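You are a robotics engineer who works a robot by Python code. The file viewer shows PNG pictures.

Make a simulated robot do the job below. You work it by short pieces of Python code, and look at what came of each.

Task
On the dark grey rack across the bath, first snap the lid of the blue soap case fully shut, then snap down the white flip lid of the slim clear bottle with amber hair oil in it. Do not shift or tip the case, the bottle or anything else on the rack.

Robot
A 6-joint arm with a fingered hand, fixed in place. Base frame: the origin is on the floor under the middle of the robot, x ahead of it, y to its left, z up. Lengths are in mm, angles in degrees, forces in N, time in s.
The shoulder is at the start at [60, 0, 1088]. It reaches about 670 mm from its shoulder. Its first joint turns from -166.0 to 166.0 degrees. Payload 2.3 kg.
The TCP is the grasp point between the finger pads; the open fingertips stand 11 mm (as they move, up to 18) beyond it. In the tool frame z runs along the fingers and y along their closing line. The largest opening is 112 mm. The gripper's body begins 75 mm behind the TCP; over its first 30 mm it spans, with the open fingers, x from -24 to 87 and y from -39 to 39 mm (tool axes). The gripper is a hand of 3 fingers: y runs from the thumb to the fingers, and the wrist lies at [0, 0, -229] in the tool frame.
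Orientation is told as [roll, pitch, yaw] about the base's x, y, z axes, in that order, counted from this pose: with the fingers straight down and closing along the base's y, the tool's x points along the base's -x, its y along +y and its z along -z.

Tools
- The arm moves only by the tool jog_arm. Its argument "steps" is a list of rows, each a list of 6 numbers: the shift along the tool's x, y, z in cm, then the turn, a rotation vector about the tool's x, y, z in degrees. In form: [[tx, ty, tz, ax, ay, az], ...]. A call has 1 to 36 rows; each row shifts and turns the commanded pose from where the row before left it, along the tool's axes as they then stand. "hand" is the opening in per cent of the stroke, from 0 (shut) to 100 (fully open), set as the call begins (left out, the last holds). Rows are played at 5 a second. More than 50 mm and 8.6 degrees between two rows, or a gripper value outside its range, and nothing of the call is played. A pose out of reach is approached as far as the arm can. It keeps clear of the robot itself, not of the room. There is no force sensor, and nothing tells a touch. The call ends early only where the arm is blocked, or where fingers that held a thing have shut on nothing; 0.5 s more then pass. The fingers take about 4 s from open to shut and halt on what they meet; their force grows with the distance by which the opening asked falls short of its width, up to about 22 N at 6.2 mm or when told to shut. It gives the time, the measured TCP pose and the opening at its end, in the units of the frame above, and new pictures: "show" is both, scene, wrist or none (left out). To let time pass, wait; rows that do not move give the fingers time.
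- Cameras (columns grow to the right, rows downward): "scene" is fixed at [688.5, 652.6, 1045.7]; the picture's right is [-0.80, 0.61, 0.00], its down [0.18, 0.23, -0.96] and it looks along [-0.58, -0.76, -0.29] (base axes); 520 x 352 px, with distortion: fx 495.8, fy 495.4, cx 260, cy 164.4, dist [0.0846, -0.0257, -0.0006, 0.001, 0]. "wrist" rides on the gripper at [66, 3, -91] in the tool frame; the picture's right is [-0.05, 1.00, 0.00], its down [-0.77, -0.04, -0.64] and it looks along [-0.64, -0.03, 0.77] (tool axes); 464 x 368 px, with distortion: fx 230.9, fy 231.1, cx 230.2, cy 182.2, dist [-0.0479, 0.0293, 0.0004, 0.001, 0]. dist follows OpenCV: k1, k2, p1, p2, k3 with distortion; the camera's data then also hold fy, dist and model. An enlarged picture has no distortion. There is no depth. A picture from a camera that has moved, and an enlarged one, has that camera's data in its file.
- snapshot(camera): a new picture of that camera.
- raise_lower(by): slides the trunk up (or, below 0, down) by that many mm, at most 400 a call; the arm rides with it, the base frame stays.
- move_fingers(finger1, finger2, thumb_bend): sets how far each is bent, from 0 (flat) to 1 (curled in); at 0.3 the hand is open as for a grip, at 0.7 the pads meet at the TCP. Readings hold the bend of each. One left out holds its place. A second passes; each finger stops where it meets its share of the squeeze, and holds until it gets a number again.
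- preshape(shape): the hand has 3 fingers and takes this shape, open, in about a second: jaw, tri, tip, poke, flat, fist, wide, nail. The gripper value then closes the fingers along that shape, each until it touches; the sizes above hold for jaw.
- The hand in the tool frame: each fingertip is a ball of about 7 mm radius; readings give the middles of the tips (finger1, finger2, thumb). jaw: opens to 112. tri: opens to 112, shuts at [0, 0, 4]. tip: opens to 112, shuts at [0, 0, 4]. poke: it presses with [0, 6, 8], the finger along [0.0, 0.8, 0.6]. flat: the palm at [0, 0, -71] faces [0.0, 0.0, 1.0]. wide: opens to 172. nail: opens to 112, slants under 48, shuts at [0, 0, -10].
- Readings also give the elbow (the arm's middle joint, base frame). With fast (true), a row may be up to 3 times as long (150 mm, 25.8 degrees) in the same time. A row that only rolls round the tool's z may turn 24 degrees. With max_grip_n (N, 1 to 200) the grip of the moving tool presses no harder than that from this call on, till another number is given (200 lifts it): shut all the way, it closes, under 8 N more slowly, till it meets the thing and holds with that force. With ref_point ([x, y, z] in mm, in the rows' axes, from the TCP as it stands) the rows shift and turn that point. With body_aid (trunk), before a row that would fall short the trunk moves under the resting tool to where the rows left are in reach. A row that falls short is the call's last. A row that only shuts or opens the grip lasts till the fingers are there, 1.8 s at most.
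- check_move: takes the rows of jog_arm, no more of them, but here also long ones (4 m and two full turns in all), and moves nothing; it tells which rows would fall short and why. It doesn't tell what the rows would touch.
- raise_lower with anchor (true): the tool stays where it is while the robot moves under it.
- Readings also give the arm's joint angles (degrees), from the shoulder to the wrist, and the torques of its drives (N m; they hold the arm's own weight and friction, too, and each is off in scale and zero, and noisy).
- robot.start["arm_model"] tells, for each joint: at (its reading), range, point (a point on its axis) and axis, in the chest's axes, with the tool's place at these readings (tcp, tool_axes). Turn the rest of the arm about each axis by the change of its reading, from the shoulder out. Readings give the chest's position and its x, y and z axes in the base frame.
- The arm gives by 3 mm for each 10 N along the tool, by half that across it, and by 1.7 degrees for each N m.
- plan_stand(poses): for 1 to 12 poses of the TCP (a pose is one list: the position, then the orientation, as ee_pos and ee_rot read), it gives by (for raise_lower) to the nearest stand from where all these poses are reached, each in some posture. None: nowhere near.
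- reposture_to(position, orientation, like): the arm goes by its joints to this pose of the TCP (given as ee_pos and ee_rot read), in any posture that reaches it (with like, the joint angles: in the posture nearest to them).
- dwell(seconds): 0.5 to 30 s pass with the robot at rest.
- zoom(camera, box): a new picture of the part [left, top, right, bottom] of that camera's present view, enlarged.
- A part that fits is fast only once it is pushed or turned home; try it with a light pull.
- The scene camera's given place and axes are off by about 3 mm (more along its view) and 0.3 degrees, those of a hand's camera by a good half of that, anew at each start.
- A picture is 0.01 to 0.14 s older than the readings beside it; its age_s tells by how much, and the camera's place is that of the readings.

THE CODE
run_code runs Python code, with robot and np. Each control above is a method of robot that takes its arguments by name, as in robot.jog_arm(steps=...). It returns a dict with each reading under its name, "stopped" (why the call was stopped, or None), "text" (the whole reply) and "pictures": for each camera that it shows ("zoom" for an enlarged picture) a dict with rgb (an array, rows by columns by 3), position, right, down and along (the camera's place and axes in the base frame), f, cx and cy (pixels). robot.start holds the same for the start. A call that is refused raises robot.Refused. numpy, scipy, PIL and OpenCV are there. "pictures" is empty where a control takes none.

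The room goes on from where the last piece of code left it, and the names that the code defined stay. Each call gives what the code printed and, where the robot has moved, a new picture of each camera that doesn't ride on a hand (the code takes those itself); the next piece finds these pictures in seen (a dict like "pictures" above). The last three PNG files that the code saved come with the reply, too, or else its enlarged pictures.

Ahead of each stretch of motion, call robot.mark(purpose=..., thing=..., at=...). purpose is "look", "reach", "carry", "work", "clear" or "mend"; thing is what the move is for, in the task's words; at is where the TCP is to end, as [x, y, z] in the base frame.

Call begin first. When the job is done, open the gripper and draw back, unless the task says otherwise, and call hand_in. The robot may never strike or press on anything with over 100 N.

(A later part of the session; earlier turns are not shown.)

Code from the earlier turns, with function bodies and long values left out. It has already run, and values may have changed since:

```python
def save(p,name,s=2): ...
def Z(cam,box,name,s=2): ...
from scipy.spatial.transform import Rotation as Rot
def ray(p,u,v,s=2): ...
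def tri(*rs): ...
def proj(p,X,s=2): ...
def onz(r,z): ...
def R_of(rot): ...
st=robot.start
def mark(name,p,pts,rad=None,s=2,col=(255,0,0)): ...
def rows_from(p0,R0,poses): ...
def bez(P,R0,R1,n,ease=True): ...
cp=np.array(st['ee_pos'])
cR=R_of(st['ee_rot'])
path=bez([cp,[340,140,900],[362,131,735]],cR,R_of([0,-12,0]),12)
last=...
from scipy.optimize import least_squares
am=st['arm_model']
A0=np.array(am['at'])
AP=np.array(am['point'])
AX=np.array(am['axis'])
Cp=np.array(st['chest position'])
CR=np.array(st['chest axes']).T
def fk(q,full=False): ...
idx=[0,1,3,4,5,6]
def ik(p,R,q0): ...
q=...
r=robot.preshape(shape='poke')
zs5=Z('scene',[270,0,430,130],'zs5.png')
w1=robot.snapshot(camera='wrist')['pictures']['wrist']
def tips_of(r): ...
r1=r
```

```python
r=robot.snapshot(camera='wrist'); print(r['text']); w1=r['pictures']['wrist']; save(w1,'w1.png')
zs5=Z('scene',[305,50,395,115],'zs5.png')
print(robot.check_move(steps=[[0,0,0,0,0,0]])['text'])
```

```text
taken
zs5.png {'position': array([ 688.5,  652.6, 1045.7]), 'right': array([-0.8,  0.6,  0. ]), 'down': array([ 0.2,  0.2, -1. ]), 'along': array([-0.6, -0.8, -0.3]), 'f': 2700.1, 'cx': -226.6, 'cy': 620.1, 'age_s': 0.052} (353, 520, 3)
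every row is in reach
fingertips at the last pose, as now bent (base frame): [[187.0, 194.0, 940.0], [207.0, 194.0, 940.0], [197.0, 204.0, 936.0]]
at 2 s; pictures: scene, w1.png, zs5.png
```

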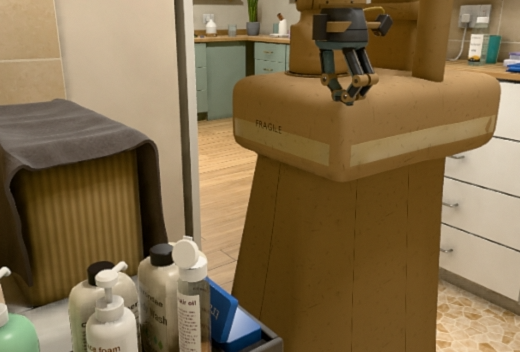

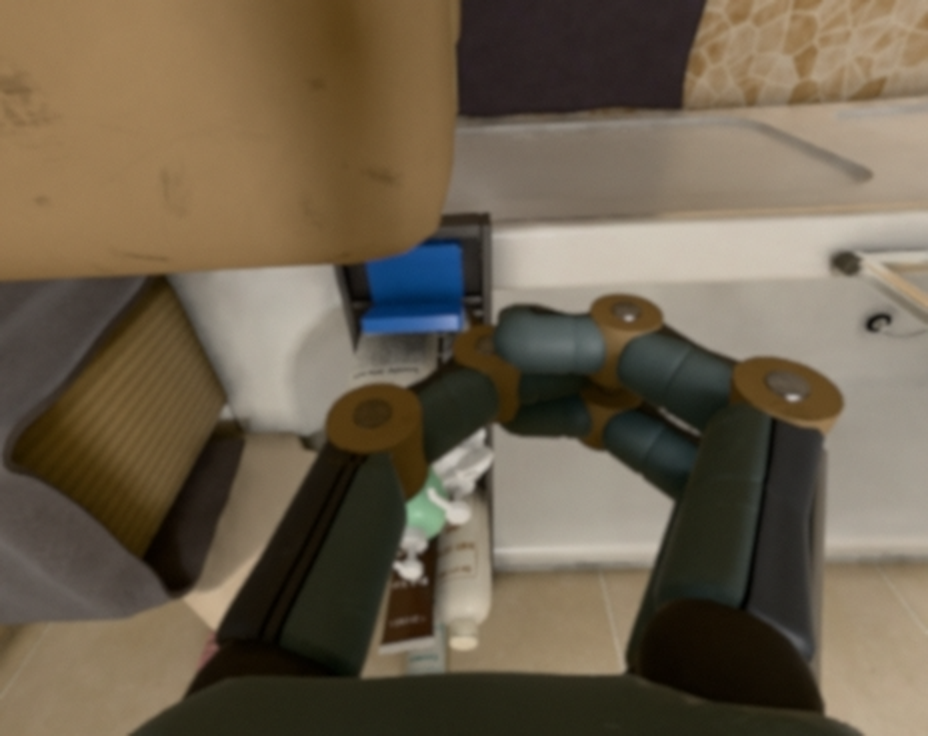

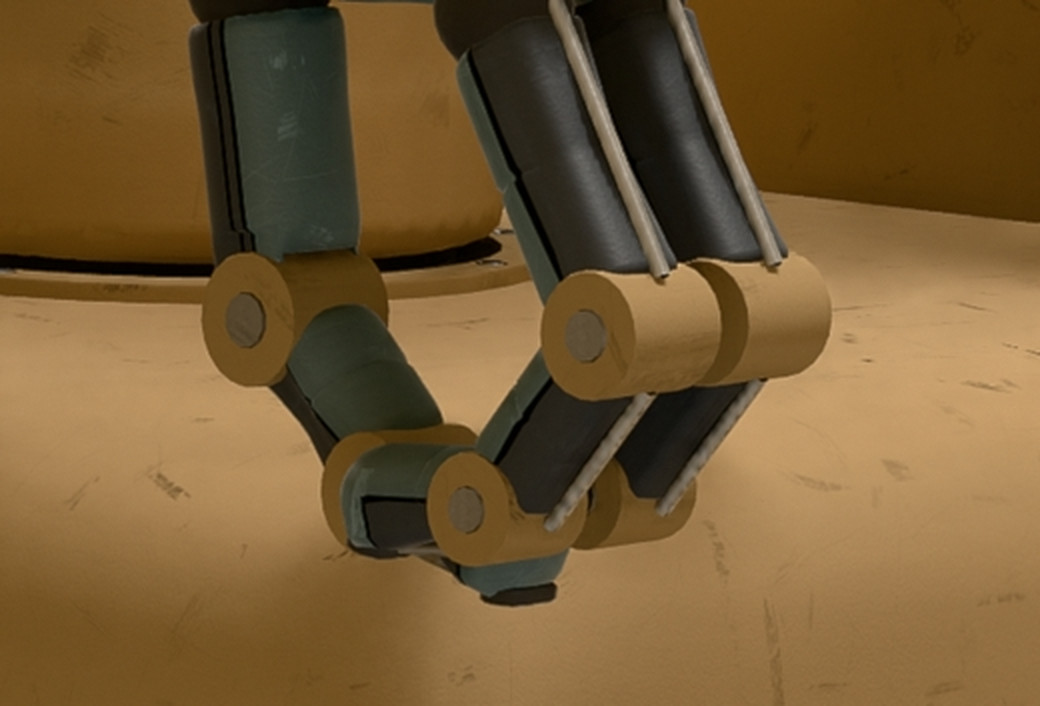

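```python
TH=np.array([0,-58,5.5])
def tcp_for(tip,R): return np.array(tip,float)-R@TH
for ori_c,ori_b in [([22,-8,0],[22,-10,10]),([25,-5,0],[22,-8,0]),([22,-3,0],[22,-12,30])]:
    q=np.array(r1['joint angles']); cp=np.array(r1['ee_pos']); cR=R_of(r1['ee_rot'])
    Rc=R_of(ori_c);Rb=R_of(ori_b)
    path=bez([cp,[340,185,905],tcp_for([376,131,715],Rc)],cR,Rc,8)
    path+=[(tcp_for(t,Rc),Rc) for t in ([378,131,672],[350,131,660],[325,131,635],[350,140,750])]+[(tcp_for(t,Rb),Rb) for t in ([400,170,820],[447,187,815],[447,187,785],[419,170,762])]
    print(ori_c,ori_b)
    for p,R in path:
        q,e,sv=ik(p,R,q); print(p,q,round(e,2),round(sv,2),fk(q,True)[2][5])
```

```text
[22, -8, 0] [22, -10, 10]
[219.8 183.6 919.7] [-48.4  15.1   0.  129.   -9.4  39.6 -52.7] 0.0 1.0 [ 216.4  176.9 1148.3]
[250.2 183.8 910.3] [-42.2  19.2   0.  126.2  -5.1  35.4 -60.6] 0.0 0.92 [ 243.2  166.6 1138.2]
[282.4 184.  893.6] [-36.   25.2   0.  122.7   2.5  29.8 -70.9] 0.0 0.79 [ 271.1  154.2 1120. ]
[312.2 184.  868.9] [-30.7  32.8   0.  118.9  15.3  23.8 -85.6] 0.0 0.6 [ 296.4  140.8 1092.9]
[336.7 183.8 837.3] [ -26.3   41.8    0.   114.6   35.7   18.9 -107.7] 0.0 0.41 [ 316.4  127.2 1058. ]
[354.6 183.5 802. ] [ -22.9   51.2    0.   109.7   61.2   17.4 -135.9] 0.0 0.31 [ 330.4  114.8 1018.8]
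[366.1 183.1 768. ] [ -20.5   60.1    0.   104.5   80.4   18.9 -158.7] 0.0 0.31 [338.6 104.4 981. ]
[372.3 182.7 741.6] [ -18.9   67.     0.    99.8   89.7   21.2 -170.9] 0.0 0.34 [342.7  97.2 951.6]
[374.3 182.7 698.6] [ -18.8   77.3    0.    91.1   94.3   21.4 -176. ] 0.0 0.34 [344.7  97.2 908.6]
[346.3 182.7 686.6] [ -20.6   78.4    0.    97.4  115.3   24.2 -197.8] 0.0 0.43 [316.7  97.2 896.6]
[321.3 182.7 661.6] [ -22.6   83.7    0.    98.6  128.1   28.9 -212.1] 0.0 0.56 [291.7  97.2 871.6]
[346.3 191.7 776.6] [ -22.4   57.     0.   111.8   99.7   20.7 -177.7] 0.0 0.35 [316.7 106.2 986.6]
[386.4 220.1 846.4] [ -22.9   48.9    0.    98.2   40.6   30.3 -129.4] 0.0 0.58 [ 364.9  129.4 1055.2]
[433.4 237.1 841.4] [ -22.5   59.4    0.    76.    24.5   40.9 -117.3] 0.0 0.71 [ 412.   146.4 1050.2]
[433.4 237.1 811.4] [ -22.5   64.8    0.    73.8   28.2   37.8 -119.9] 0.0 0.66 [ 412.   146.4 1020.2]
[405.4 220.1 788.4] [ -21.7   63.2    0.    86.7   45.3   28.8 -135. ] 0.0 0.52 [383.9 129.4 997.3]
[25, -5, 0] [22, -8, 0]
[219.8 183.5 919.7] [-48.   15.1   0.  129.   -8.7  39.6 -53.5] 0.0 1.0 [ 217.4  175.9 1148.3]
[250.3 183.8 910.4] [-41.4  19.2   0.  126.1  -3.4  35.6 -62.8] 0.0 0.92 [ 245.7  164.1 1138.2]
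[282.6 183.8 893.9] [-34.7  25.3   0.  122.4   5.6  30.7 -75.2] 0.0 0.8 [ 275.3  150.  1120. ]
[312.5 183.6 869.6] [-28.9  33.2   0.  118.1  19.3  26.  -91.7] 0.0 0.63 [ 302.5  134.5 1092.7]
[337.2 183.2 838.5] [ -24.2   42.3    0.   113.3   37.7   22.9 -113. ] 0.0 0.48 [ 324.5  119.1 1057.7]
[355.3 182.5 803.8] [ -20.4   52.     0.   107.8   56.4   22.6 -135.2] 0.0 0.41 [ 340.3  104.8 1018.4]
[367.  181.8 770.4] [ -17.7   61.     0.   101.9   69.2   24.4 -151.8] 0.0 0.41 [350.2  93.  980.4]
[373.4 181.2 744.4] [ -15.9   68.     0.    96.7   75.4   26.5 -161. ] 0.0 0.43 [355.3  84.7 950.9]
[375.4 181.2 701.4] [ -15.8   78.3    0.    87.8   78.7   26.3 -164.6] 0.0 0.41 [357.3  84.7 907.9]
[347.4 181.2 689.4] [ -17.4   79.1    0.    94.7   98.3   26.8 -184.4] 0.0 0.43 [329.3  84.7 895.9]
[322.4 181.2 664.4] [ -19.    84.1    0.    96.3  112.7   29.7 -200. ] 0.0 0.51 [304.3  84.7 870.9]
[347.4 190.2 779.4] [ -19.1   57.8    0.   109.3   84.6   25.4 -166.9] 0.0 0.41 [329.3  93.7 985.9]
[396.3 221.7 846.6] [ -23.9   49.4    0.    96.6   37.9   28.1 -114.7] 0.0 0.55 [ 366.7  136.1 1056.6]
[443.3 238.7 841.6] [ -23.3   60.1    0.    73.9   21.5   39.4 -103. ] 0.0 0.7 [ 413.7  153.1 1051.5]
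[443.3 238.7 811.6] [ -23.3   65.5    0.    71.7   25.1   36.2 -105.4] 0.0 0.65 [ 413.7  153.1 1021.5]
[415.3 221.7 788.6] [ -22.6   63.6    0.    85.1   42.8   26.5 -120.5] 0.0 0.49 [385.7 136.1 998.6]
[22, -3, 0] [22, -12, 30]
[219.8 183.6 919.7] [-48.1  15.3   0.  128.7  -8.9  40.1 -53.5] 0.0 1.01 [ 218.1  176.9 1148.3]
[250.3 183.8 910.3] [-41.5  19.7   0.  125.3  -4.3  36.8 -62.4] 0.0 0.96 [ 247.3  166.6 1138.3]
[282.7 184.  893.6] [-35.2  26.1   0.  120.9   3.2  32.8 -73.4] 0.0 0.86 [ 278.1  154.2 1120.3]
[312.8 184.  868.9] [-29.6  34.1   0.  115.9  13.9  28.6 -86.8] 0.0 0.72 [ 306.6  140.8 1093.4]
[337.7 183.8 837.4] [ -25.2   43.2    0.   110.5   27.9   25.3 -103.1] 0.0 0.57 [ 329.8  127.2 1058.8]
[356.  183.5 802.1] [ -21.7   52.8    0.   104.5   42.7   23.8 -120.4] 0.0 0.47 [ 346.8  114.8 1020.1]
[368.  183.1 768.2] [ -19.3   61.7    0.    98.3   54.5   24.1 -134.8] 0.0 0.43 [357.6 104.4 982.7]
[374.6 182.7 741.8] [ -17.7   68.6    0.    92.9   61.1   25.2 -143.5] 0.0 0.43 [363.4  97.1 953.6]
[376.6 182.7 698.8] [ -17.6   78.8    0.    84.    64.3   24.6 -146.7] 0.0 0.4 [365.4  97.1 910.6]
[348.6 182.7 686.8] [ -19.2   79.2    0.    91.3   86.7   22.9 -167.9] 0.0 0.36 [337.4  97.1 898.6]
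[323.6 182.7 661.8] [ -21.    83.9    0.    93.2  105.6   24.3 -187. ] 0.0 0.4 [312.4  97.2 873.6]
[348.6 191.7 776.8] [ -20.9   58.3    0.   105.6   69.9   23.2 -148.6] 0.0 0.39 [337.4 106.1 988.6]
[369.3 212.  846.2] [ -20.2   49.8    0.    96.9   35.4   39.8 -150.9] 0.0 0.74 [ 373.8  115.8 1053.7]
[416.3 229.  841.2] [ -20.1   60.4    0.    74.2   22.5   50.6 -141.5] 0.0 0.77 [ 420.8  132.8 1048.7]
[416.3 229.  811.2] [ -20.1   65.8    0.    71.9   25.5   47.6 -143.4] 0.0 0.73 [ 420.8  132.8 1018.7]
[388.3 212.  788.2] [ -19.1   64.1    0.    85.    38.2   38.3 -154.5] 0.0 0.67 [392.8 115.8 995.7]
at 2 s; pictures: none, as the robot has not moved
```

```python
zs6=Z('scene',[305,0,400,60],'zs6.png')
import itertools
TH=np.array([0,-40,10.])
res=[]
for ro,pi,ya in itertools.product([-15,-8,0,8,15],[-14,-8,-3,2],[-30,0]):
    q=np.array(r1['joint angles']); cp=np.array(r1['ee_pos']); cR=R_of(r1['ee_rot'])
    Rc=Rot.from_euler('xy',[ro,pi],degrees=True).as_matrix()@R_of([0,0,ya])
    path=bez([cp,[340,175,905],tcp_for([376,131,715],Rc)],cR,Rc,6)
    path+=[(tcp_for(t,Rc),Rc) for t in ([378,131,672],[350,131,660],[325,131,635])]
    Q=[]
    for p,R in path:
        q,e,sv=ik(p,R,q); Q.append([*q[4:],sv])
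    Q=np.array(Q); print(ro,pi,ya,'hook',Q[-3,:3],'press',Q[-1,:3],'minsv %.2f'%Q[:,3].min())
```

```text
zs6.png {'position': array([ 688.5,  652.6, 1045.7]), 'right': array([-0.8,  0.6,  0. ]), 'down': array([ 0.2,  0.2, -1. ]), 'along': array([-0.6, -0.8, -0.3]), 'f': 2745.0, 'cx': -246.6, 'cy': 913.2, 'age_s': 0.052} (353, 520, 3)
-15 -14 -30 hook [-47.4  41.3   0.7] press [-55.9  32.6  22. ] minsv 0.53
-15 -14 0 hook [-49.4  38.6 -22.5] press [-57.8  31.3  -1.8] minsv 0.52
-15 -8 -30 hook [-37.9  51.8 -18. ] press [-41.1  38.4   0.3] minsv 0.48
-15 -8 0 hook [-38.5  46.7 -41.2] press [-42.3  35.5 -23.4] minsv 0.57
-15 -3 -30 hook [-35.3  68.5 -34.2] press [-33.2  46.8 -15.1] minsv 0.16
-15 -3 0 hook [-33.6  57.4 -54.9] press [-33.3  42.3 -39. ] minsv 0.43
-15 2 -30 hook [-34.1  76.5 -42.7] press [-29.8  59.9 -29. ] minsv 0.00
-15 2 0 hook [-34.3  78.4 -71.3] press [-37.6  91.5 -73.8] minsv 0.00
-8 -14 -30 hook [-47.6  26.1   7.3] press [-71.4  19.2  42. ] minsv 0.32
-8 -14 0 hook [-53.1  23.7 -12.8] press [-78.2  18.7  22.7] minsv 0.30
-8 -8 -30 hook [-31.2  35.6 -16.7] press [-40.8  22.9   6.1] minsv 0.47
-8 -8 0 hook [-33.2  31.2 -39.4] press [-45.6  20.2 -14.3] minsv 0.41
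-8 -3 -30 hook [-25.3  47.3 -30.9] press [-26.5  30.9 -14.8] minsv 0.54
-8 -3 0 hook [-25.1  41.  -54.7] press [-27.9  26.7 -38.1] minsv 0.62
-8 2 -30 hook [-24.9  65.1 -43.7] press [-20.2  41.9 -29. ] minsv 0.24
-8 2 0 hook [-22.2  53.7 -66.6] press [-19.4  36.2 -53.8] minsv 0.50
0 -14 -30 hook [-51.2  10.9  15.2] press [-127.5   11.5   97.4] minsv 0.14
0 -14 0 hook [-73.5   9.3  11.1] press [-137.1   14.1   79.2] minsv 0.15
0 -8 -30 hook [-17.5  21.3 -25.6] press [-44.4   7.5  13.5] minsv 0.16
0 -8 0 hook [-21.   16.5 -47.1] press [-76.3   5.7  19.5] minsv 0.09
0 -3 -30 hook [-11.3  33.2 -39.1] press [-10.5  16.5 -26.9] minsv 0.52
0 -3 0 hook [-10.6  27.3 -64.4] press [-12.4  11.8 -49.7] minsv 0.38
0 2 -30 hook [-11.1  47.5 -47.9] press [ -4.8  28.3 -40. ] minsv 0.55
0 2 0 hook [ -8.6  39.8 -74.1] press [ -2.6  22.7 -66.8] minsv 0.69
8 -14 -30 hook [-30.7  -3.   -3.3] press [  4.6 -18.  -26.3] minsv 0.03
8 -14 0 hook [ -3.7  -7.6 -55.6] press [  8.5 -22.4 -54.6] minsv 0.03
8 -8 -30 hook [ 19.8  12.5 -62.5] press [ 139.6    6.3 -175.4] minsv 0.09
8 -8 0 hook [  34.4    7.4 -102.4] press [ 158.8   10.3 -223.9] minsv 0.08
8 -3 -30 hook [ 11.   25.  -60.3] press [ 43.7   9.5 -82.2] minsv 0.19
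8 -3 0 hook [ 17.   19.1 -91.6] press [  77.8    6.6 -142.5] minsv 0.11
8 2 -30 hook [  5.1  38.7 -61.6] press [ 21.8  20.9 -66.8] minsv 0.49
8 2 0 hook [  9.9  31.7 -91.1] press [  32.4   15.8 -102.7] minsv 0.35
15 -14 -30 hook [ 124.8   13.8 -172.6] press [ 152.4   26.9 -203.9] minsv 0.16
15 -14 0 hook [ 140.5   17.4 -218.1] press [ 156.5   31.6 -237.5] minsv 0.17
15 -8 -30 hook [  63.3   14.7 -111.3] press [ 127.5   17.  -174.6] minsv 0.22
15 -8 0 hook [  87.9   13.  -163.6] press [ 139.5   20.8 -216.2] minsv 0.21
15 -3 -30 hook [ 34.9  24.  -87.2] press [  84.2   15.  -130.6] minsv 0.24
15 -3 0 hook [  47.8   19.2 -126.4] press [ 106.5   15.6 -181.2] minsv 0.25
15 2 -30 hook [ 20.8  36.  -78.5] press [ 48.3  21.4 -97.7] minsv 0.38
15 2 0 hook [  28.6   29.8 -112.1] press [  64.9   18.1 -141.1] minsv 0.30
at 2 s; pictures: zs6.png
```

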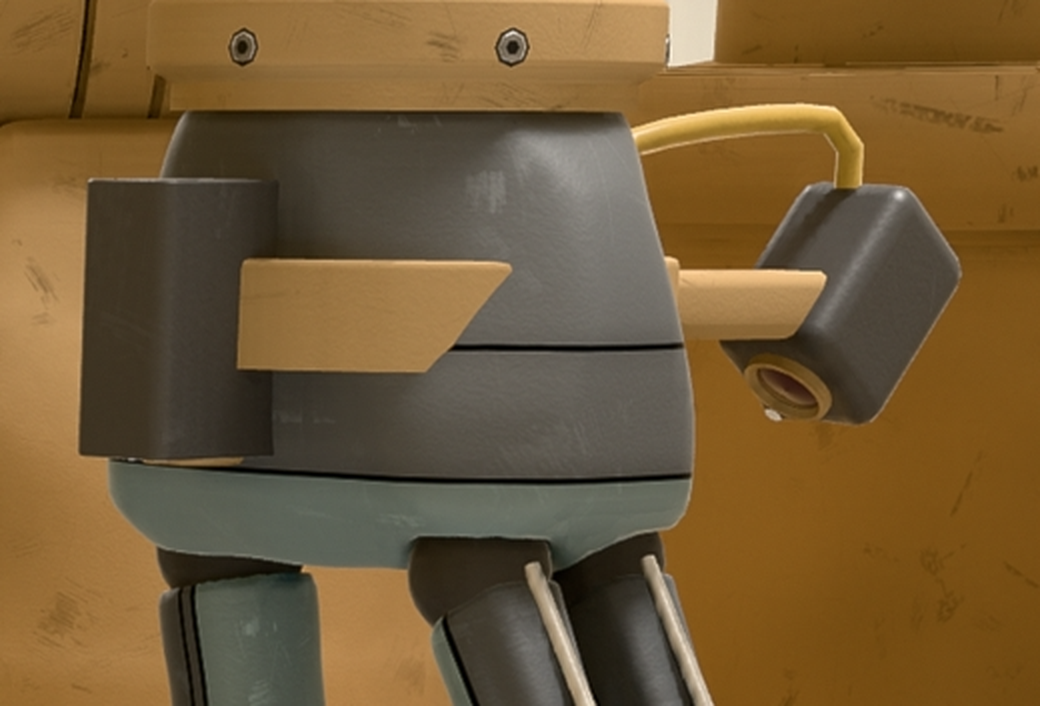

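```python
robot.mark(purpose='reach',thing='lid of the blue soap case',at=[355,162,680])
r=robot.move_fingers(thumb_bend=0.5); print(r['text'])
r2=r
TH=np.array(r['fingertips'][2]); 
def Rt(ro,pi,ya): return Rot.from_euler('xy',[ro,pi],degrees=True).as_matrix()@R_of([0,0,ya])
Rc=Rt(-7,-7,28)
cp=np.array(r['ee_pos']); cR=R_of(r['ee_rot']); q=np.array(r['joint angles'])
path=bez([cp,[335,170,915],tcp_for([368,131,722],Rc)],cR,Rc,12)
for p,R in path+[(tcp_for(t,Rc),Rc) for t in ([378,131,672],[350,131,660],[325,131,635])]:
    q,e,sv=ik(p,R,q); print(p,q,round(e,2),round(sv,2),'cam',p+R@[87,0,-80],'box',p+R@[-49,0,-85])
print(robot.check_move(steps=rows_from(cp,cR,path))['text'])
zs5=Z('scene',[295,45,395,120],'zs5.png')
w2=robot.snapshot(camera='wrist')['pictures']['wrist']; save(w2,'w2.png')
mark('zs5.png',zs5,tips_of(r),7); mark('w2.png',w2,tips_of(r),7)
```

```text
time_s: 3.5
ee_pos: [197.2, 181.8, 924.5]
ee_rot: [-0.2, -0.2, 0.0]
gripper_width: 0.0
shape: fingers
bend: [0.78, 0.78, 0.92]
fingertips: [[10.1, 9.4, -21.0], [-9.8, 9.7, -21.2], [0.0, 15.9, -19.5]]
joint angles: [-52.4, 12.1, 0.0, 131.5, -10.9, 42.2, -48.5]
joint torques: [-0.01, -3.3, -0.01, -1.81, 0.0, 0.01, 0.01]
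elbow: [113.6, 64.9, 1306.4]
trunk travel left (down, up): [-443.0, 147.0]
chest position: [-1.7, 2.0, 1088.6]
chest axes: [[1.0, 0.0, 0.0009], [0.0, 1.0, -0.0017], [-0.0009, 0.0017, 1.0]]
[211.1 180.5 923. ] [-50.6  14.4   0.  128.8 -12.4  43.  -50.9] 0.0 1.07 cam [ 123.5  179.2 1002.3] box [ 259.4  182.6 1008.4]
[229.  178.3 919.3] [-47.7  17.2   0.  125.8 -13.6  43.4 -55. ] 0.0 1.09 cam [141.  174.9 998.1] box [ 276.7  182.9 1004.9]
[249.3 175.2 912.4] [-44.6  20.8   0.  122.4 -14.9  43.3 -59.3] 0.0 1.1 cam [160.9 169.3 990.6] box [296.1 182.7 998.3]
[270.5 171.  901.3] [-41.6  25.2   0.  118.9 -16.2  42.3 -63.2] 0.0 1.08 cam [181.8 162.2 979. ] box [316.2 181.7 987.4]
[291.5 165.6 885.5] [-38.8  30.3   0.  115.4 -17.6  40.3 -66.5] 0.0 1.04 cam [202.7 153.7 962.6] box [335.9 179.8 971.9]
[311.2 159.1 865. ] [-36.2  36.1   0.  111.9 -19.2  37.4 -69. ] 0.0 0.98 cam [222.4 143.9 941.4] box [354.  176.8 951.4]
[328.9 151.7 840.1] [-33.9  42.5   0.  108.3 -21.2  33.9 -70.5] 0.0 0.9 cam [240.2 133.2 916.1] box [370.  172.8 926.7]
[344.  143.6 812. ] [-31.8  49.3   0.  104.5 -23.8  30.1 -70.8] 0.0 0.8 cam [255.6 122.  887.5] box [383.3 167.9 898.6]
[356.3 135.4 782.3] [-29.9  56.3   0.  100.4 -27.   26.6 -70.1] 0.0 0.69 cam [268.4 110.9 857.4] box [393.8 162.5 868.8]
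[365.9 127.4 753. ] [-28.4  63.1   0.   95.9 -30.8  23.8 -68.7] 0.0 0.59 cam [278.5 100.3 827.7] box [401.6 157.1 839.4]
[372.9 120.3 726.5] [-27.1  69.3   0.   91.3 -34.5  21.8 -67.1] 0.0 0.52 cam [286.   91.1 801. ] box [407.1 152.  812.8]
[377.6 114.7 705.4] [-26.1  74.3   0.   87.2 -37.3  20.6 -66.1] 0.0 0.47 cam [291.   83.9 779.8] box [410.6 147.9 791.6]
[387.6 114.7 655.4] [-25.4  87.8   0.   71.5 -34.5  22.8 -71. ] 0.0 0.5 cam [301.   83.9 729.8] box [420.6 147.9 741.6]
[359.6 114.7 643.4] [-27.6  87.8   0.   78.9 -46.8  16.2 -52.4] 0.0 0.33 cam [273.   83.9 717.8] box [392.6 147.9 729.6]
[334.6 114.7 618.4] [-29.9  92.5   0.   79.8 -64.7  12.6 -29.9] 0.0 0.22 cam [248.   83.9 692.8] box [367.6 147.9 704.6]
every row is in reach
fingertips at the last pose, as now bent (base frame): [[361.0, 121.0, 723.0], [379.0, 131.0, 724.0], [367.0, 132.0, 721.0]]
zs5.png {'position': array([ 688.5,  652.6, 1045.7]), 'right': array([-0.8,  0.6,  0. ]), 'down': array([ 0.2,  0.2, -1. ]), 'along': array([-0.6, -0.8, -0.3]), 'f': 2342.6, 'cx': -138.9, 'cy': 561.4, 'age_s': 0.024} (353, 520, 3)
at 4 s; pictures: scene, zs5.png, w2.png
```

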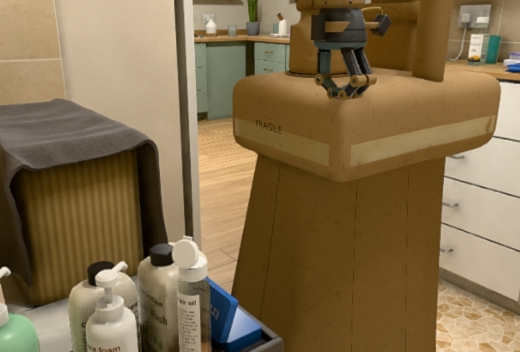

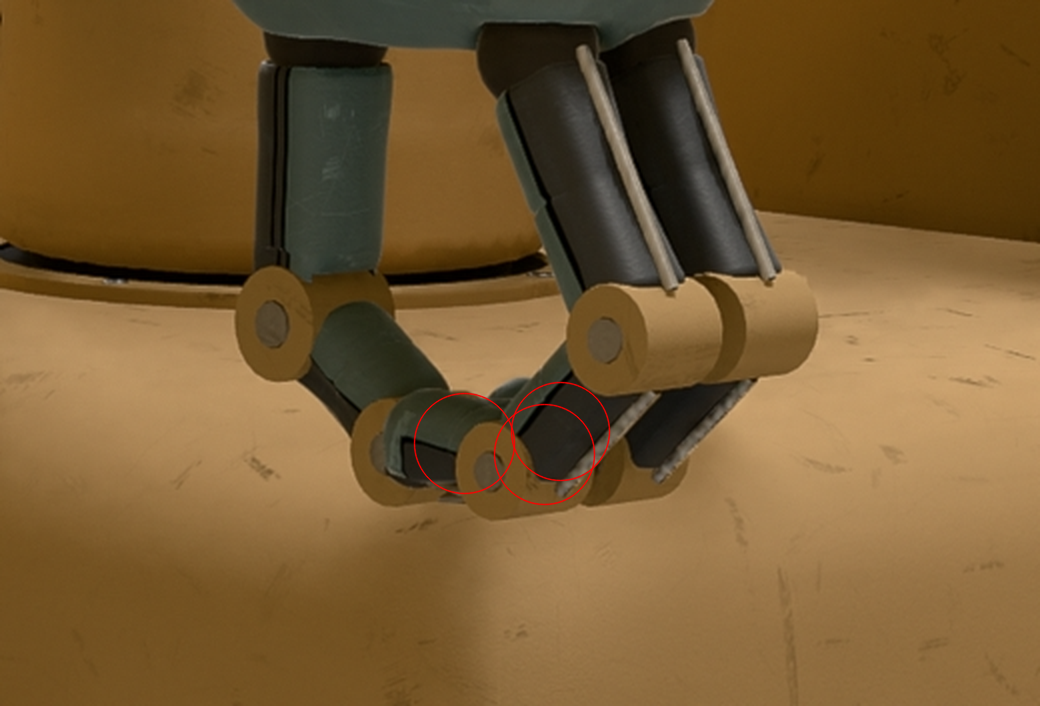

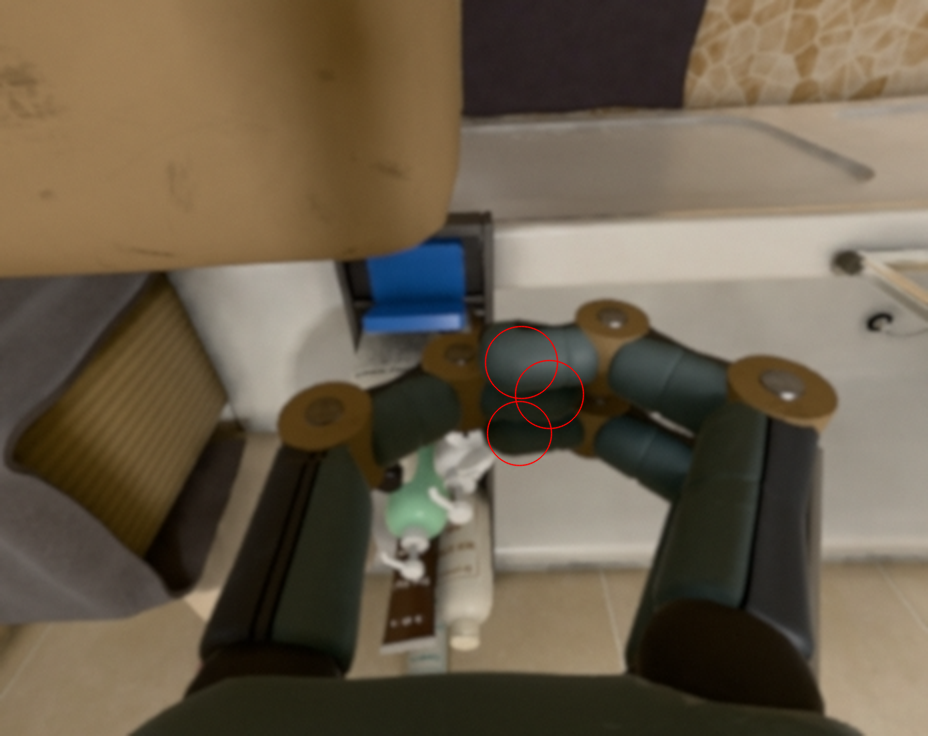

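```python
robot.mark(purpose='mend',thing='thumb caught between the fingers',at=[197,182,924])
r=robot.preshape(shape='jaw'); print(r['text']); r3=r
zs5=Z('scene',[285,45,405,135],'zs5.png')
mark('zs5.png',zs5,tips_of(r),7)
```

```text
time_s: 4.4
ee_pos: [197.0, 181.9, 924.4]
ee_rot: [-0.2, -0.2, 0.0]
gripper_width: 111.4
shape: jaw
bend: [0.31, 0.31, 0.3]
fingertips: [[9.9, 62.0, 5.0], [-9.9, 62.5, 5.1], [0.1, -60.9, 4.6]]
joint angles: [-52.5, 12.1, 0.0, 131.5, -11.0, 42.2, -48.4]
joint torques: [0.02, -3.21, 0.23, -1.94, -0.01, 0.06, 0.0]
elbow: [113.6, 64.9, 1306.4]
trunk travel left (down, up): [-443.0, 147.0]
chest position: [-1.7, 2.0, 1088.6]
chest axes: [[1.0, 0.0, 0.0009], [0.0, 1.0, -0.0017], [-0.0009, 0.0017, 1.0]]
zs5.png {'position': array([ 688.5,  652.6, 1045.7]), 'right': array([-0.8,  0.6,  0. ]), 'down': array([ 0.2,  0.2, -1. ]), 'along': array([-0.6, -0.8, -0.3]), 'f': 1952.6, 'cx': -72.2, 'cy': 467.9, 'age_s': 0.027} (353, 520, 3)
at 4 s; pictures: scene, zs5.png
```

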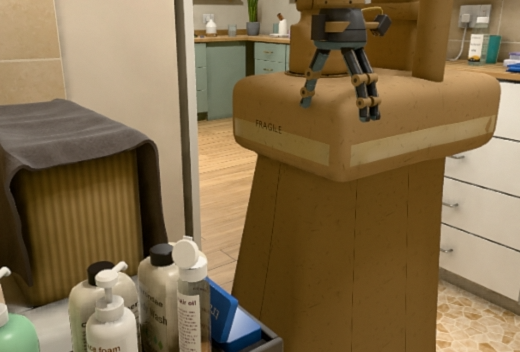

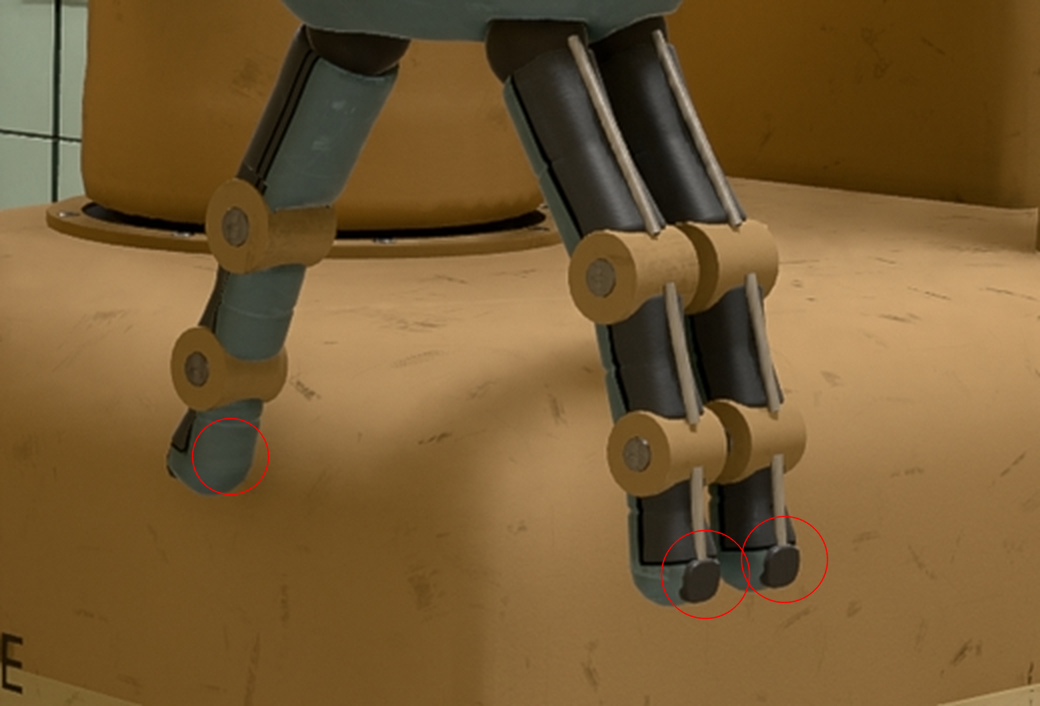

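```python
TH=np.array([0,-33,10.])
Rc=Rt(0,-4,35)
cp=np.array(r3['ee_pos']); cR=R_of(r3['ee_rot']); q=np.array(r3['joint angles'])
path=bez([cp,[330,170,920],tcp_for([370,131,718],Rc)],cR,Rc,12)
Rp=Rt(0,4,35)
ok=True
for p,R in path+[(tcp_for([378,131,672],Rc),Rc),(tcp_for([325,131,635],Rp),Rp)]:
    q,e,sv=ik(p,R,q); print(p,q,round(e,2),round(sv,2),'cam',p+R@[87,0,-80],'box',p+R@[-49,0,-85]); ok&=sv>0.3
chk=robot.check_move(steps=rows_from(cp,cR,path))['text']; print(chk)
log=[]
def go(path,**kw):
    global cp,cR,last
    r=robot.jog_arm(steps=rows_from(cp,cR,path),**kw)
    cp,cR=np.array(path[-1][0]),path[-1][1]; last=r; log.append((cp,cR,r))
    print(r['text']); print('stopped',r['stopped'],'| cmd',cp,'err',np.array(r['ee_pos'])-cp,'rot err',Rot.from_matrix(R_of(r['ee_rot'])@cR.T).as_rotvec(degrees=True),'tips',tips_of(r))
    return r
if ok and 'every row' in chk:
    robot.mark(purpose='reach',thing='lid of the blue soap case',at=[float(v) for v in tcp_for([378,131,672],Rc)])
    r4=go(path,hand=45,show='wrist')
    w4=r4['pictures']['wrist']; save(w4,'w4.png'); mark('w4.png',w4,tips_of(r4),7)
    zs7=Z('scene',[150,170,350,352],'zs7.png'); mark('zs7.png',zs7,tips_of(r4),7)
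```

```text
[210.4 180.7 923.4] [-50.5  14.1   0.  129.1 -11.8  42.7 -51.7] 0.0 1.06 cam [ 122.9  178.3 1002.9] box [ 258.8  182.6 1008.8]
[227.4 179.  920.6] [-47.4  16.4   0.  126.5 -12.2  42.8 -57. ] 0.0 1.08 cam [139.7 173.1 999.6] box [ 275.3  183.1 1006.1]
[246.4 177.1 914.8] [-44.2  19.6   0.  123.5 -12.5  42.4 -62.6] 0.0 1.08 cam [158.7 166.8 993.4] box [ 293.6  183.6 1000.6]
[265.9 174.8 905.2] [-41.2  23.5   0.  120.3 -12.7  41.2 -68.2] 0.0 1.07 cam [178.5 159.7 983.3] box [312.1 184.2 991.2]
[284.8 172.5 891.2] [-38.5  28.2   0.  117.1 -12.6  39.1 -73.4] 0.0 1.05 cam [197.9 152.2 968.8] box [329.8 184.8 977.5]
[301.9 170.  872.8] [-36.2  33.4   0.  113.9 -12.3  36.2 -78. ] 0.0 1.0 cam [216.  144.4 949.8] box [345.4 185.3 959.3]
[316.5 167.5 850.3] [-34.3  39.3   0.  110.8 -11.9  32.6 -81.9] 0.0 0.93 cam [231.9 136.7 926.8] box [358.5 185.7 937.1]
[328.4 165.1 824.6] [-32.8  45.5   0.  107.6 -11.6  28.6 -85.1] 0.0 0.84 cam [245.4 129.3 900.7] box [368.6 186.  911.7]
[337.5 162.9 797.4] [-31.7  51.8   0.  104.2 -11.5  24.8 -87.7] 0.0 0.75 cam [256.2 122.5 873.1] box [375.9 186.2 884.6]
[343.9 160.9 770.5] [-30.8  58.    0.  100.6 -11.6  21.4 -89.6] 0.0 0.66 cam [264.3 116.6 845.8] box [380.6 186.2 857.8]
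[348.  159.3 746.1] [-30.2  63.6   0.   97.  -11.8  18.8 -90.9] 0.0 0.58 cam [270.1 111.7 821.1] box [383.3 186.2 833.6]
[350.4 158.  726.7] [-29.9  68.    0.   93.9 -12.1  17.  -91.9] 0.0 0.53 cam [273.7 108.1 801.5] box [384.5 186.1 814.2]
[358.4 158.  680.7] [-29.2  79.6   0.   82.4 -12.   16.9 -92.7] 0.0 0.53 cam [281.7 108.1 755.5] box [392.5 186.1 768.2]
[306.8 158.  646.3] [ -30.9   86.3    0.    80.6    2.4   19.2 -105.9] 0.0 0.63 cam [241.3 108.1 731.1] box [352.8 186.1 728.3]
every row is in reach
fingertips at the last pose, as now bent (base frame): [[307.0, 204.0, 718.0], [323.0, 215.0, 719.0], [385.0, 109.0, 723.0]]
time_s: 7.3
ee_pos: [351.7, 157.3, 723.6]
ee_rot: [-1.9, -3.0, 35.0]
gripper_width: 49.9
shape: jaw
bend: [0.52, 0.52, 0.52]
fingertips: [[10.6, 31.4, 3.8], [-10.1, 30.3, 4.7], [0.7, -33.3, 4.1]]
joint angles: [-29.0, 68.4, 0.0, 93.4, -10.4, 17.5, -94.6]
joint torques: [0.05, -6.19, 0.02, -1.23, -0.1, -0.03, 0.03]
elbow: [254.1, 108.5, 1143.4]
joints allow a turn about the tool's z of: [260.0, -80.0]
trunk travel left (down, up): [-443.0, 147.0]
chest position: [-0.3, 0.4, 1087.1]
chest axes: [[1.0, 0.0, 0.0003], [0.0, 1.0, -0.0018], [-0.0003, 0.0018, 1.0]]
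stopped None | cmd [350.4 158.  726.7] err [ 1.3 -0.7 -3.1] rot err [ 0.2  0.5 -0. ] tips [[325.3 177.  718.2]
 [342.9 187.9 718.4]
 [370.4 129.6 720.6]]
zs7.png {'position': array([ 688.5,  652.6, 1045.7]), 'right': array([-0.8,  0.6,  0. ]), 'down': array([ 0.2,  0.2, -1. ]), 'along': array([-0.6, -0.8, -0.3]), 'f': 971.6, 'cx': 279.4, 'cy': -11.1, 'age_s': 0.035} (353, 520, 3)
at 7 s; pictures: scene, w4.png, zs7.png
```

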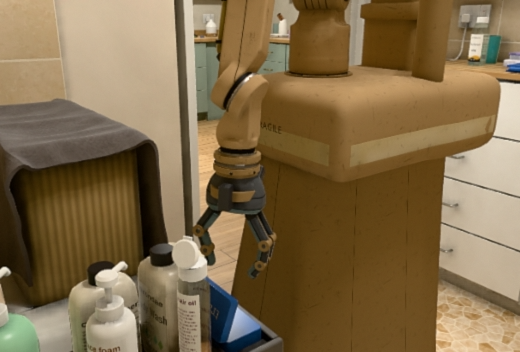

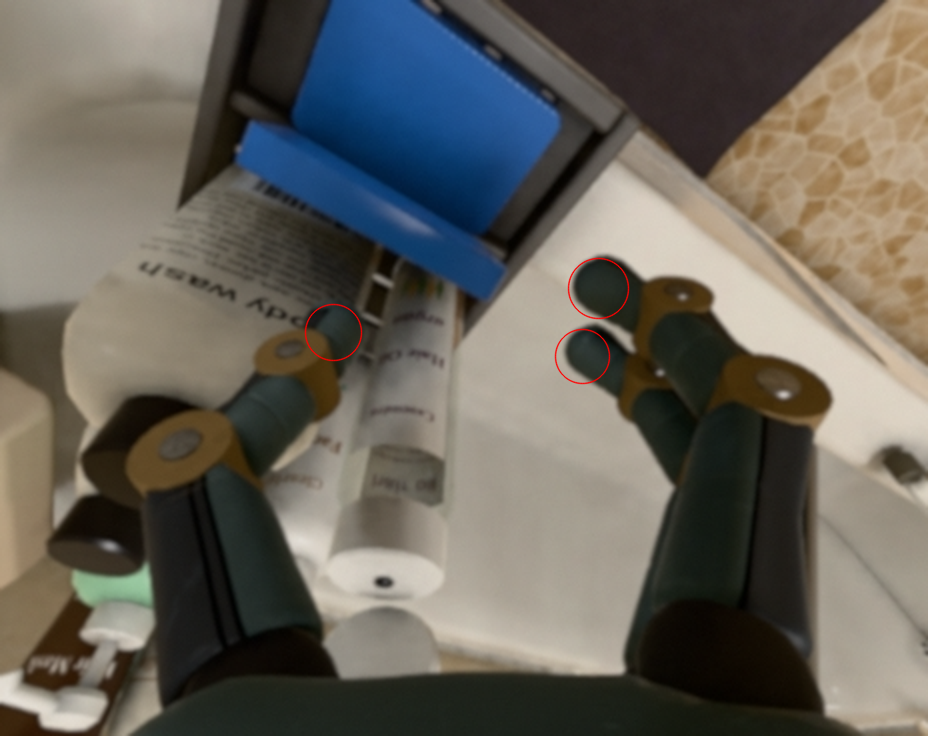

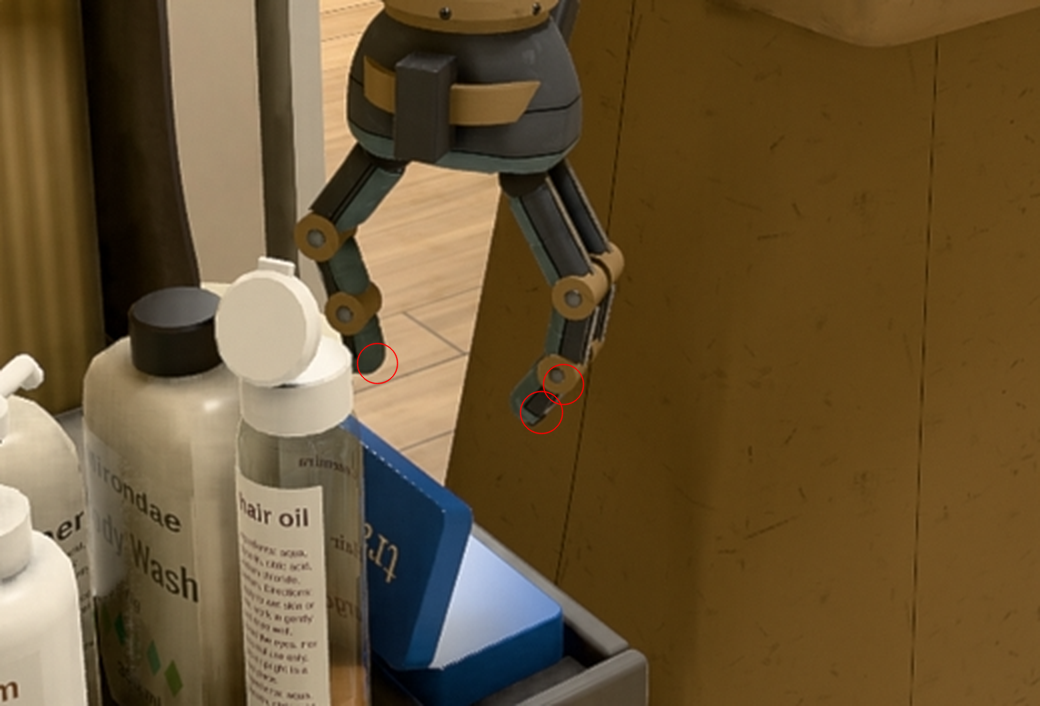

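```python
za=Z('wrist',[105,0,325,170],'za.png')
zb=Z('wrist',[135,235,255,345],'zb.png')
zc=Z('wrist',[10,70,240,300],'zc.png')
```

```text
za.png {'position': array([290.7, 121. , 810.2]), 'right': array([-0.5,  0.8, -0. ]), 'down': array([0.6, 0.4, 0.7]), 'along': array([ 0.6,  0.3, -0.7]), 'f': 477.1, 'cx': 264.5, 'cy': 391.6, 'age_s': 0.018} (374, 464, 3)
zb.png {'position': array([290.7, 121. , 810.2]), 'right': array([-0.5,  0.8, -0. ]), 'down': array([0.6, 0.4, 0.7]), 'along': array([ 0.6,  0.3, -0.7]), 'f': 764.1, 'cx': 351.3, 'cy': -175.0, 'age_s': 0.018} (374, 464, 3)
zc.png {'position': array([290.7, 121. , 810.2]), 'right': array([-0.5,  0.8, -0. ]), 'down': array([0.6, 0.4, 0.7]), 'along': array([ 0.6,  0.3, -0.7]), 'f': 368.9, 'cx': 382.3, 'cy': 182.4, 'age_s': 0.018} (374, 464, 3)
at 7 s; pictures: za.png, zb.png, zc.png
```

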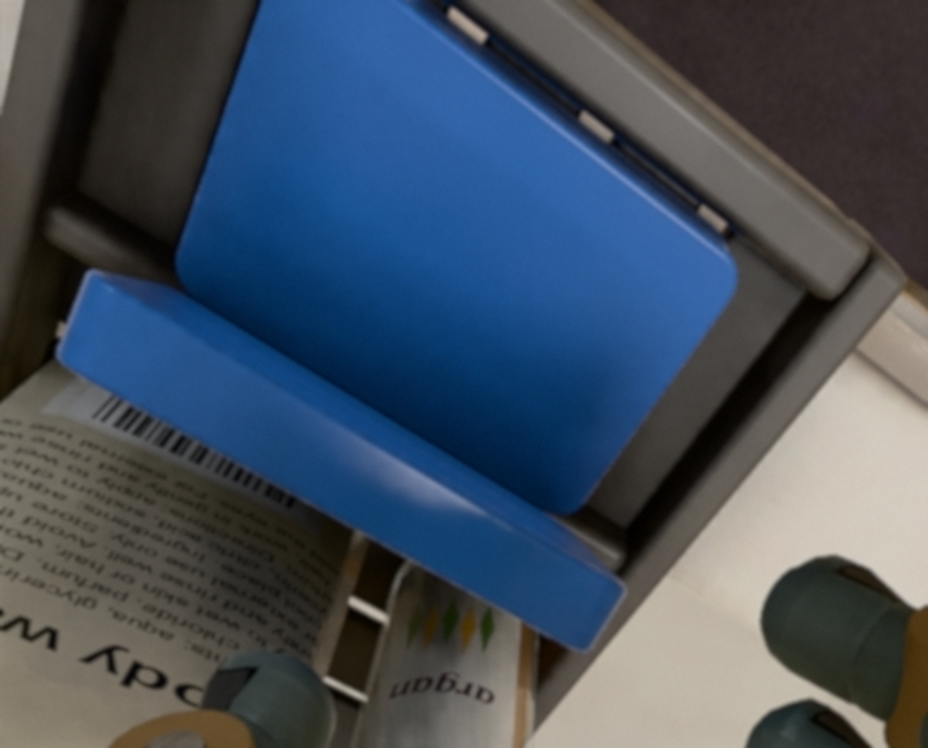

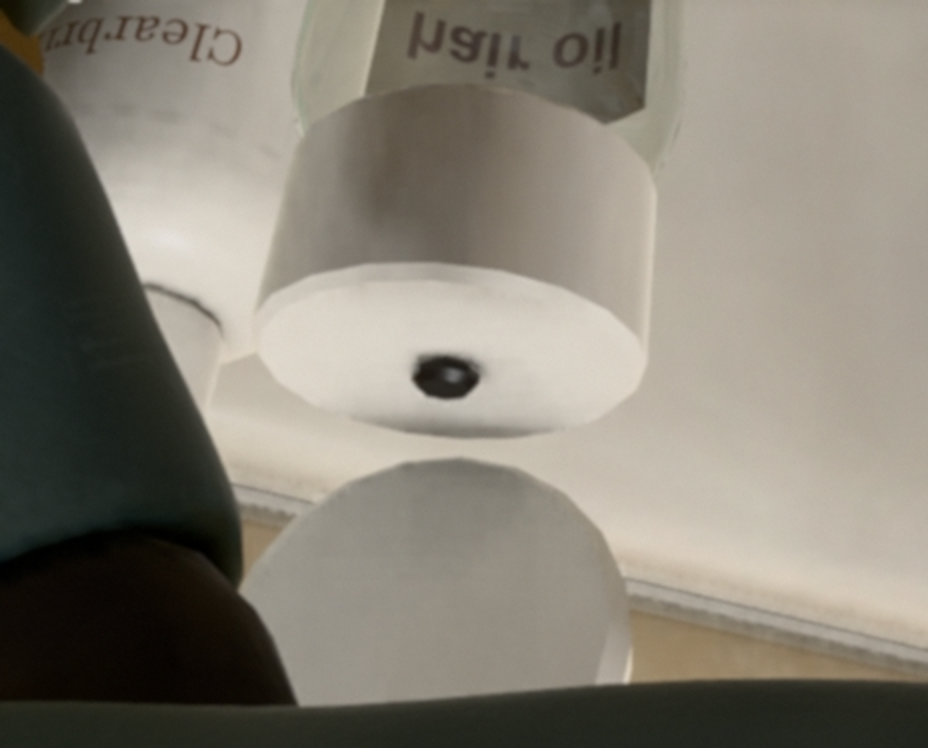

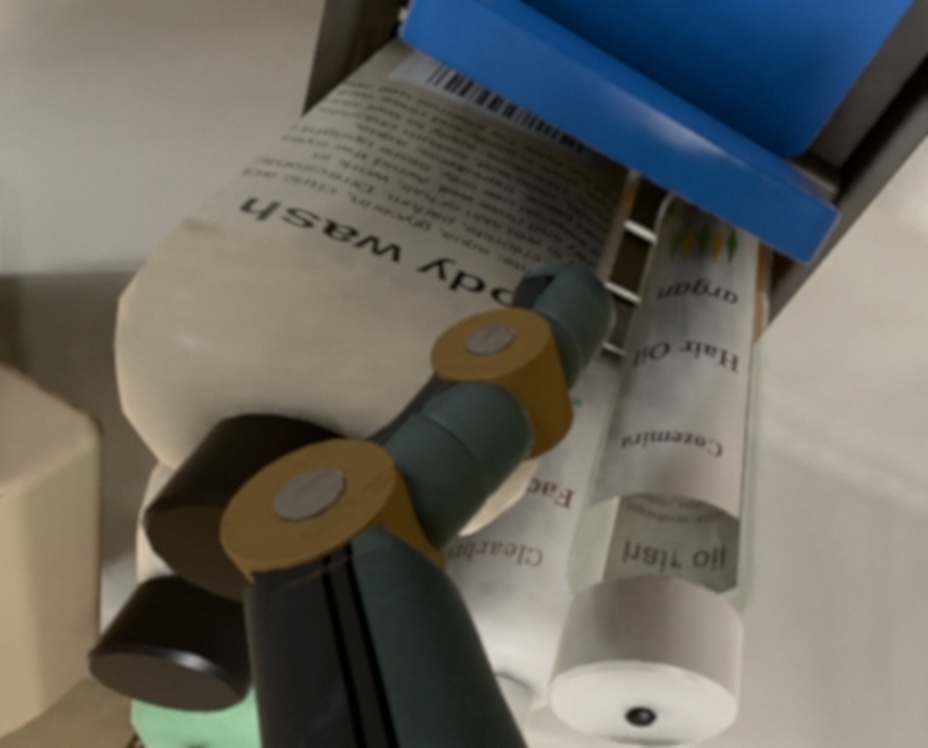

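```python
zs8=Z('scene',[185,210,290,285],'zs8.png'); mark('zs8.png',zs8,tips_of(r4),7)
zd=Z('wrist',[130,110,350,220],'zd.png'); mark('zd.png',zd,tips_of(r4),7)
zs9=Z('scene',[120,225,230,352],'zs9.png')
```

```text
zs8.png {'position': array([ 688.5,  652.6, 1045.7]), 'right': array([-0.8,  0.6,  0. ]), 'down': array([ 0.2,  0.2, -1. ]), 'along': array([-0.6, -0.8, -0.3]), 'f': 2345.3, 'cx': 366.1, 'cy': -215.6, 'age_s': 0.035} (353, 520, 3)
zd.png {'position': array([290.7, 121. , 810.2]), 'right': array([-0.5,  0.8, -0. ]), 'down': array([0.6, 0.4, 0.7]), 'along': array([ 0.6,  0.3, -0.7]), 'f': 480.8, 'cx': 211.4, 'cy': 223.2, 'age_s': 0.018} (374, 464, 3)
zs9.png {'position': array([ 688.5,  652.6, 1045.7]), 'right': array([-0.8,  0.6,  0. ]), 'down': array([ 0.2,  0.2, -1. ]), 'along': array([-0.6, -0.8, -0.3]), 'f': 1395.1, 'cx': 497.4, 'cy': -169.6, 'age_s': 0.035} (353, 520, 3)
at 7 s; pictures: zs8.png, zd.png, zs9.png
```

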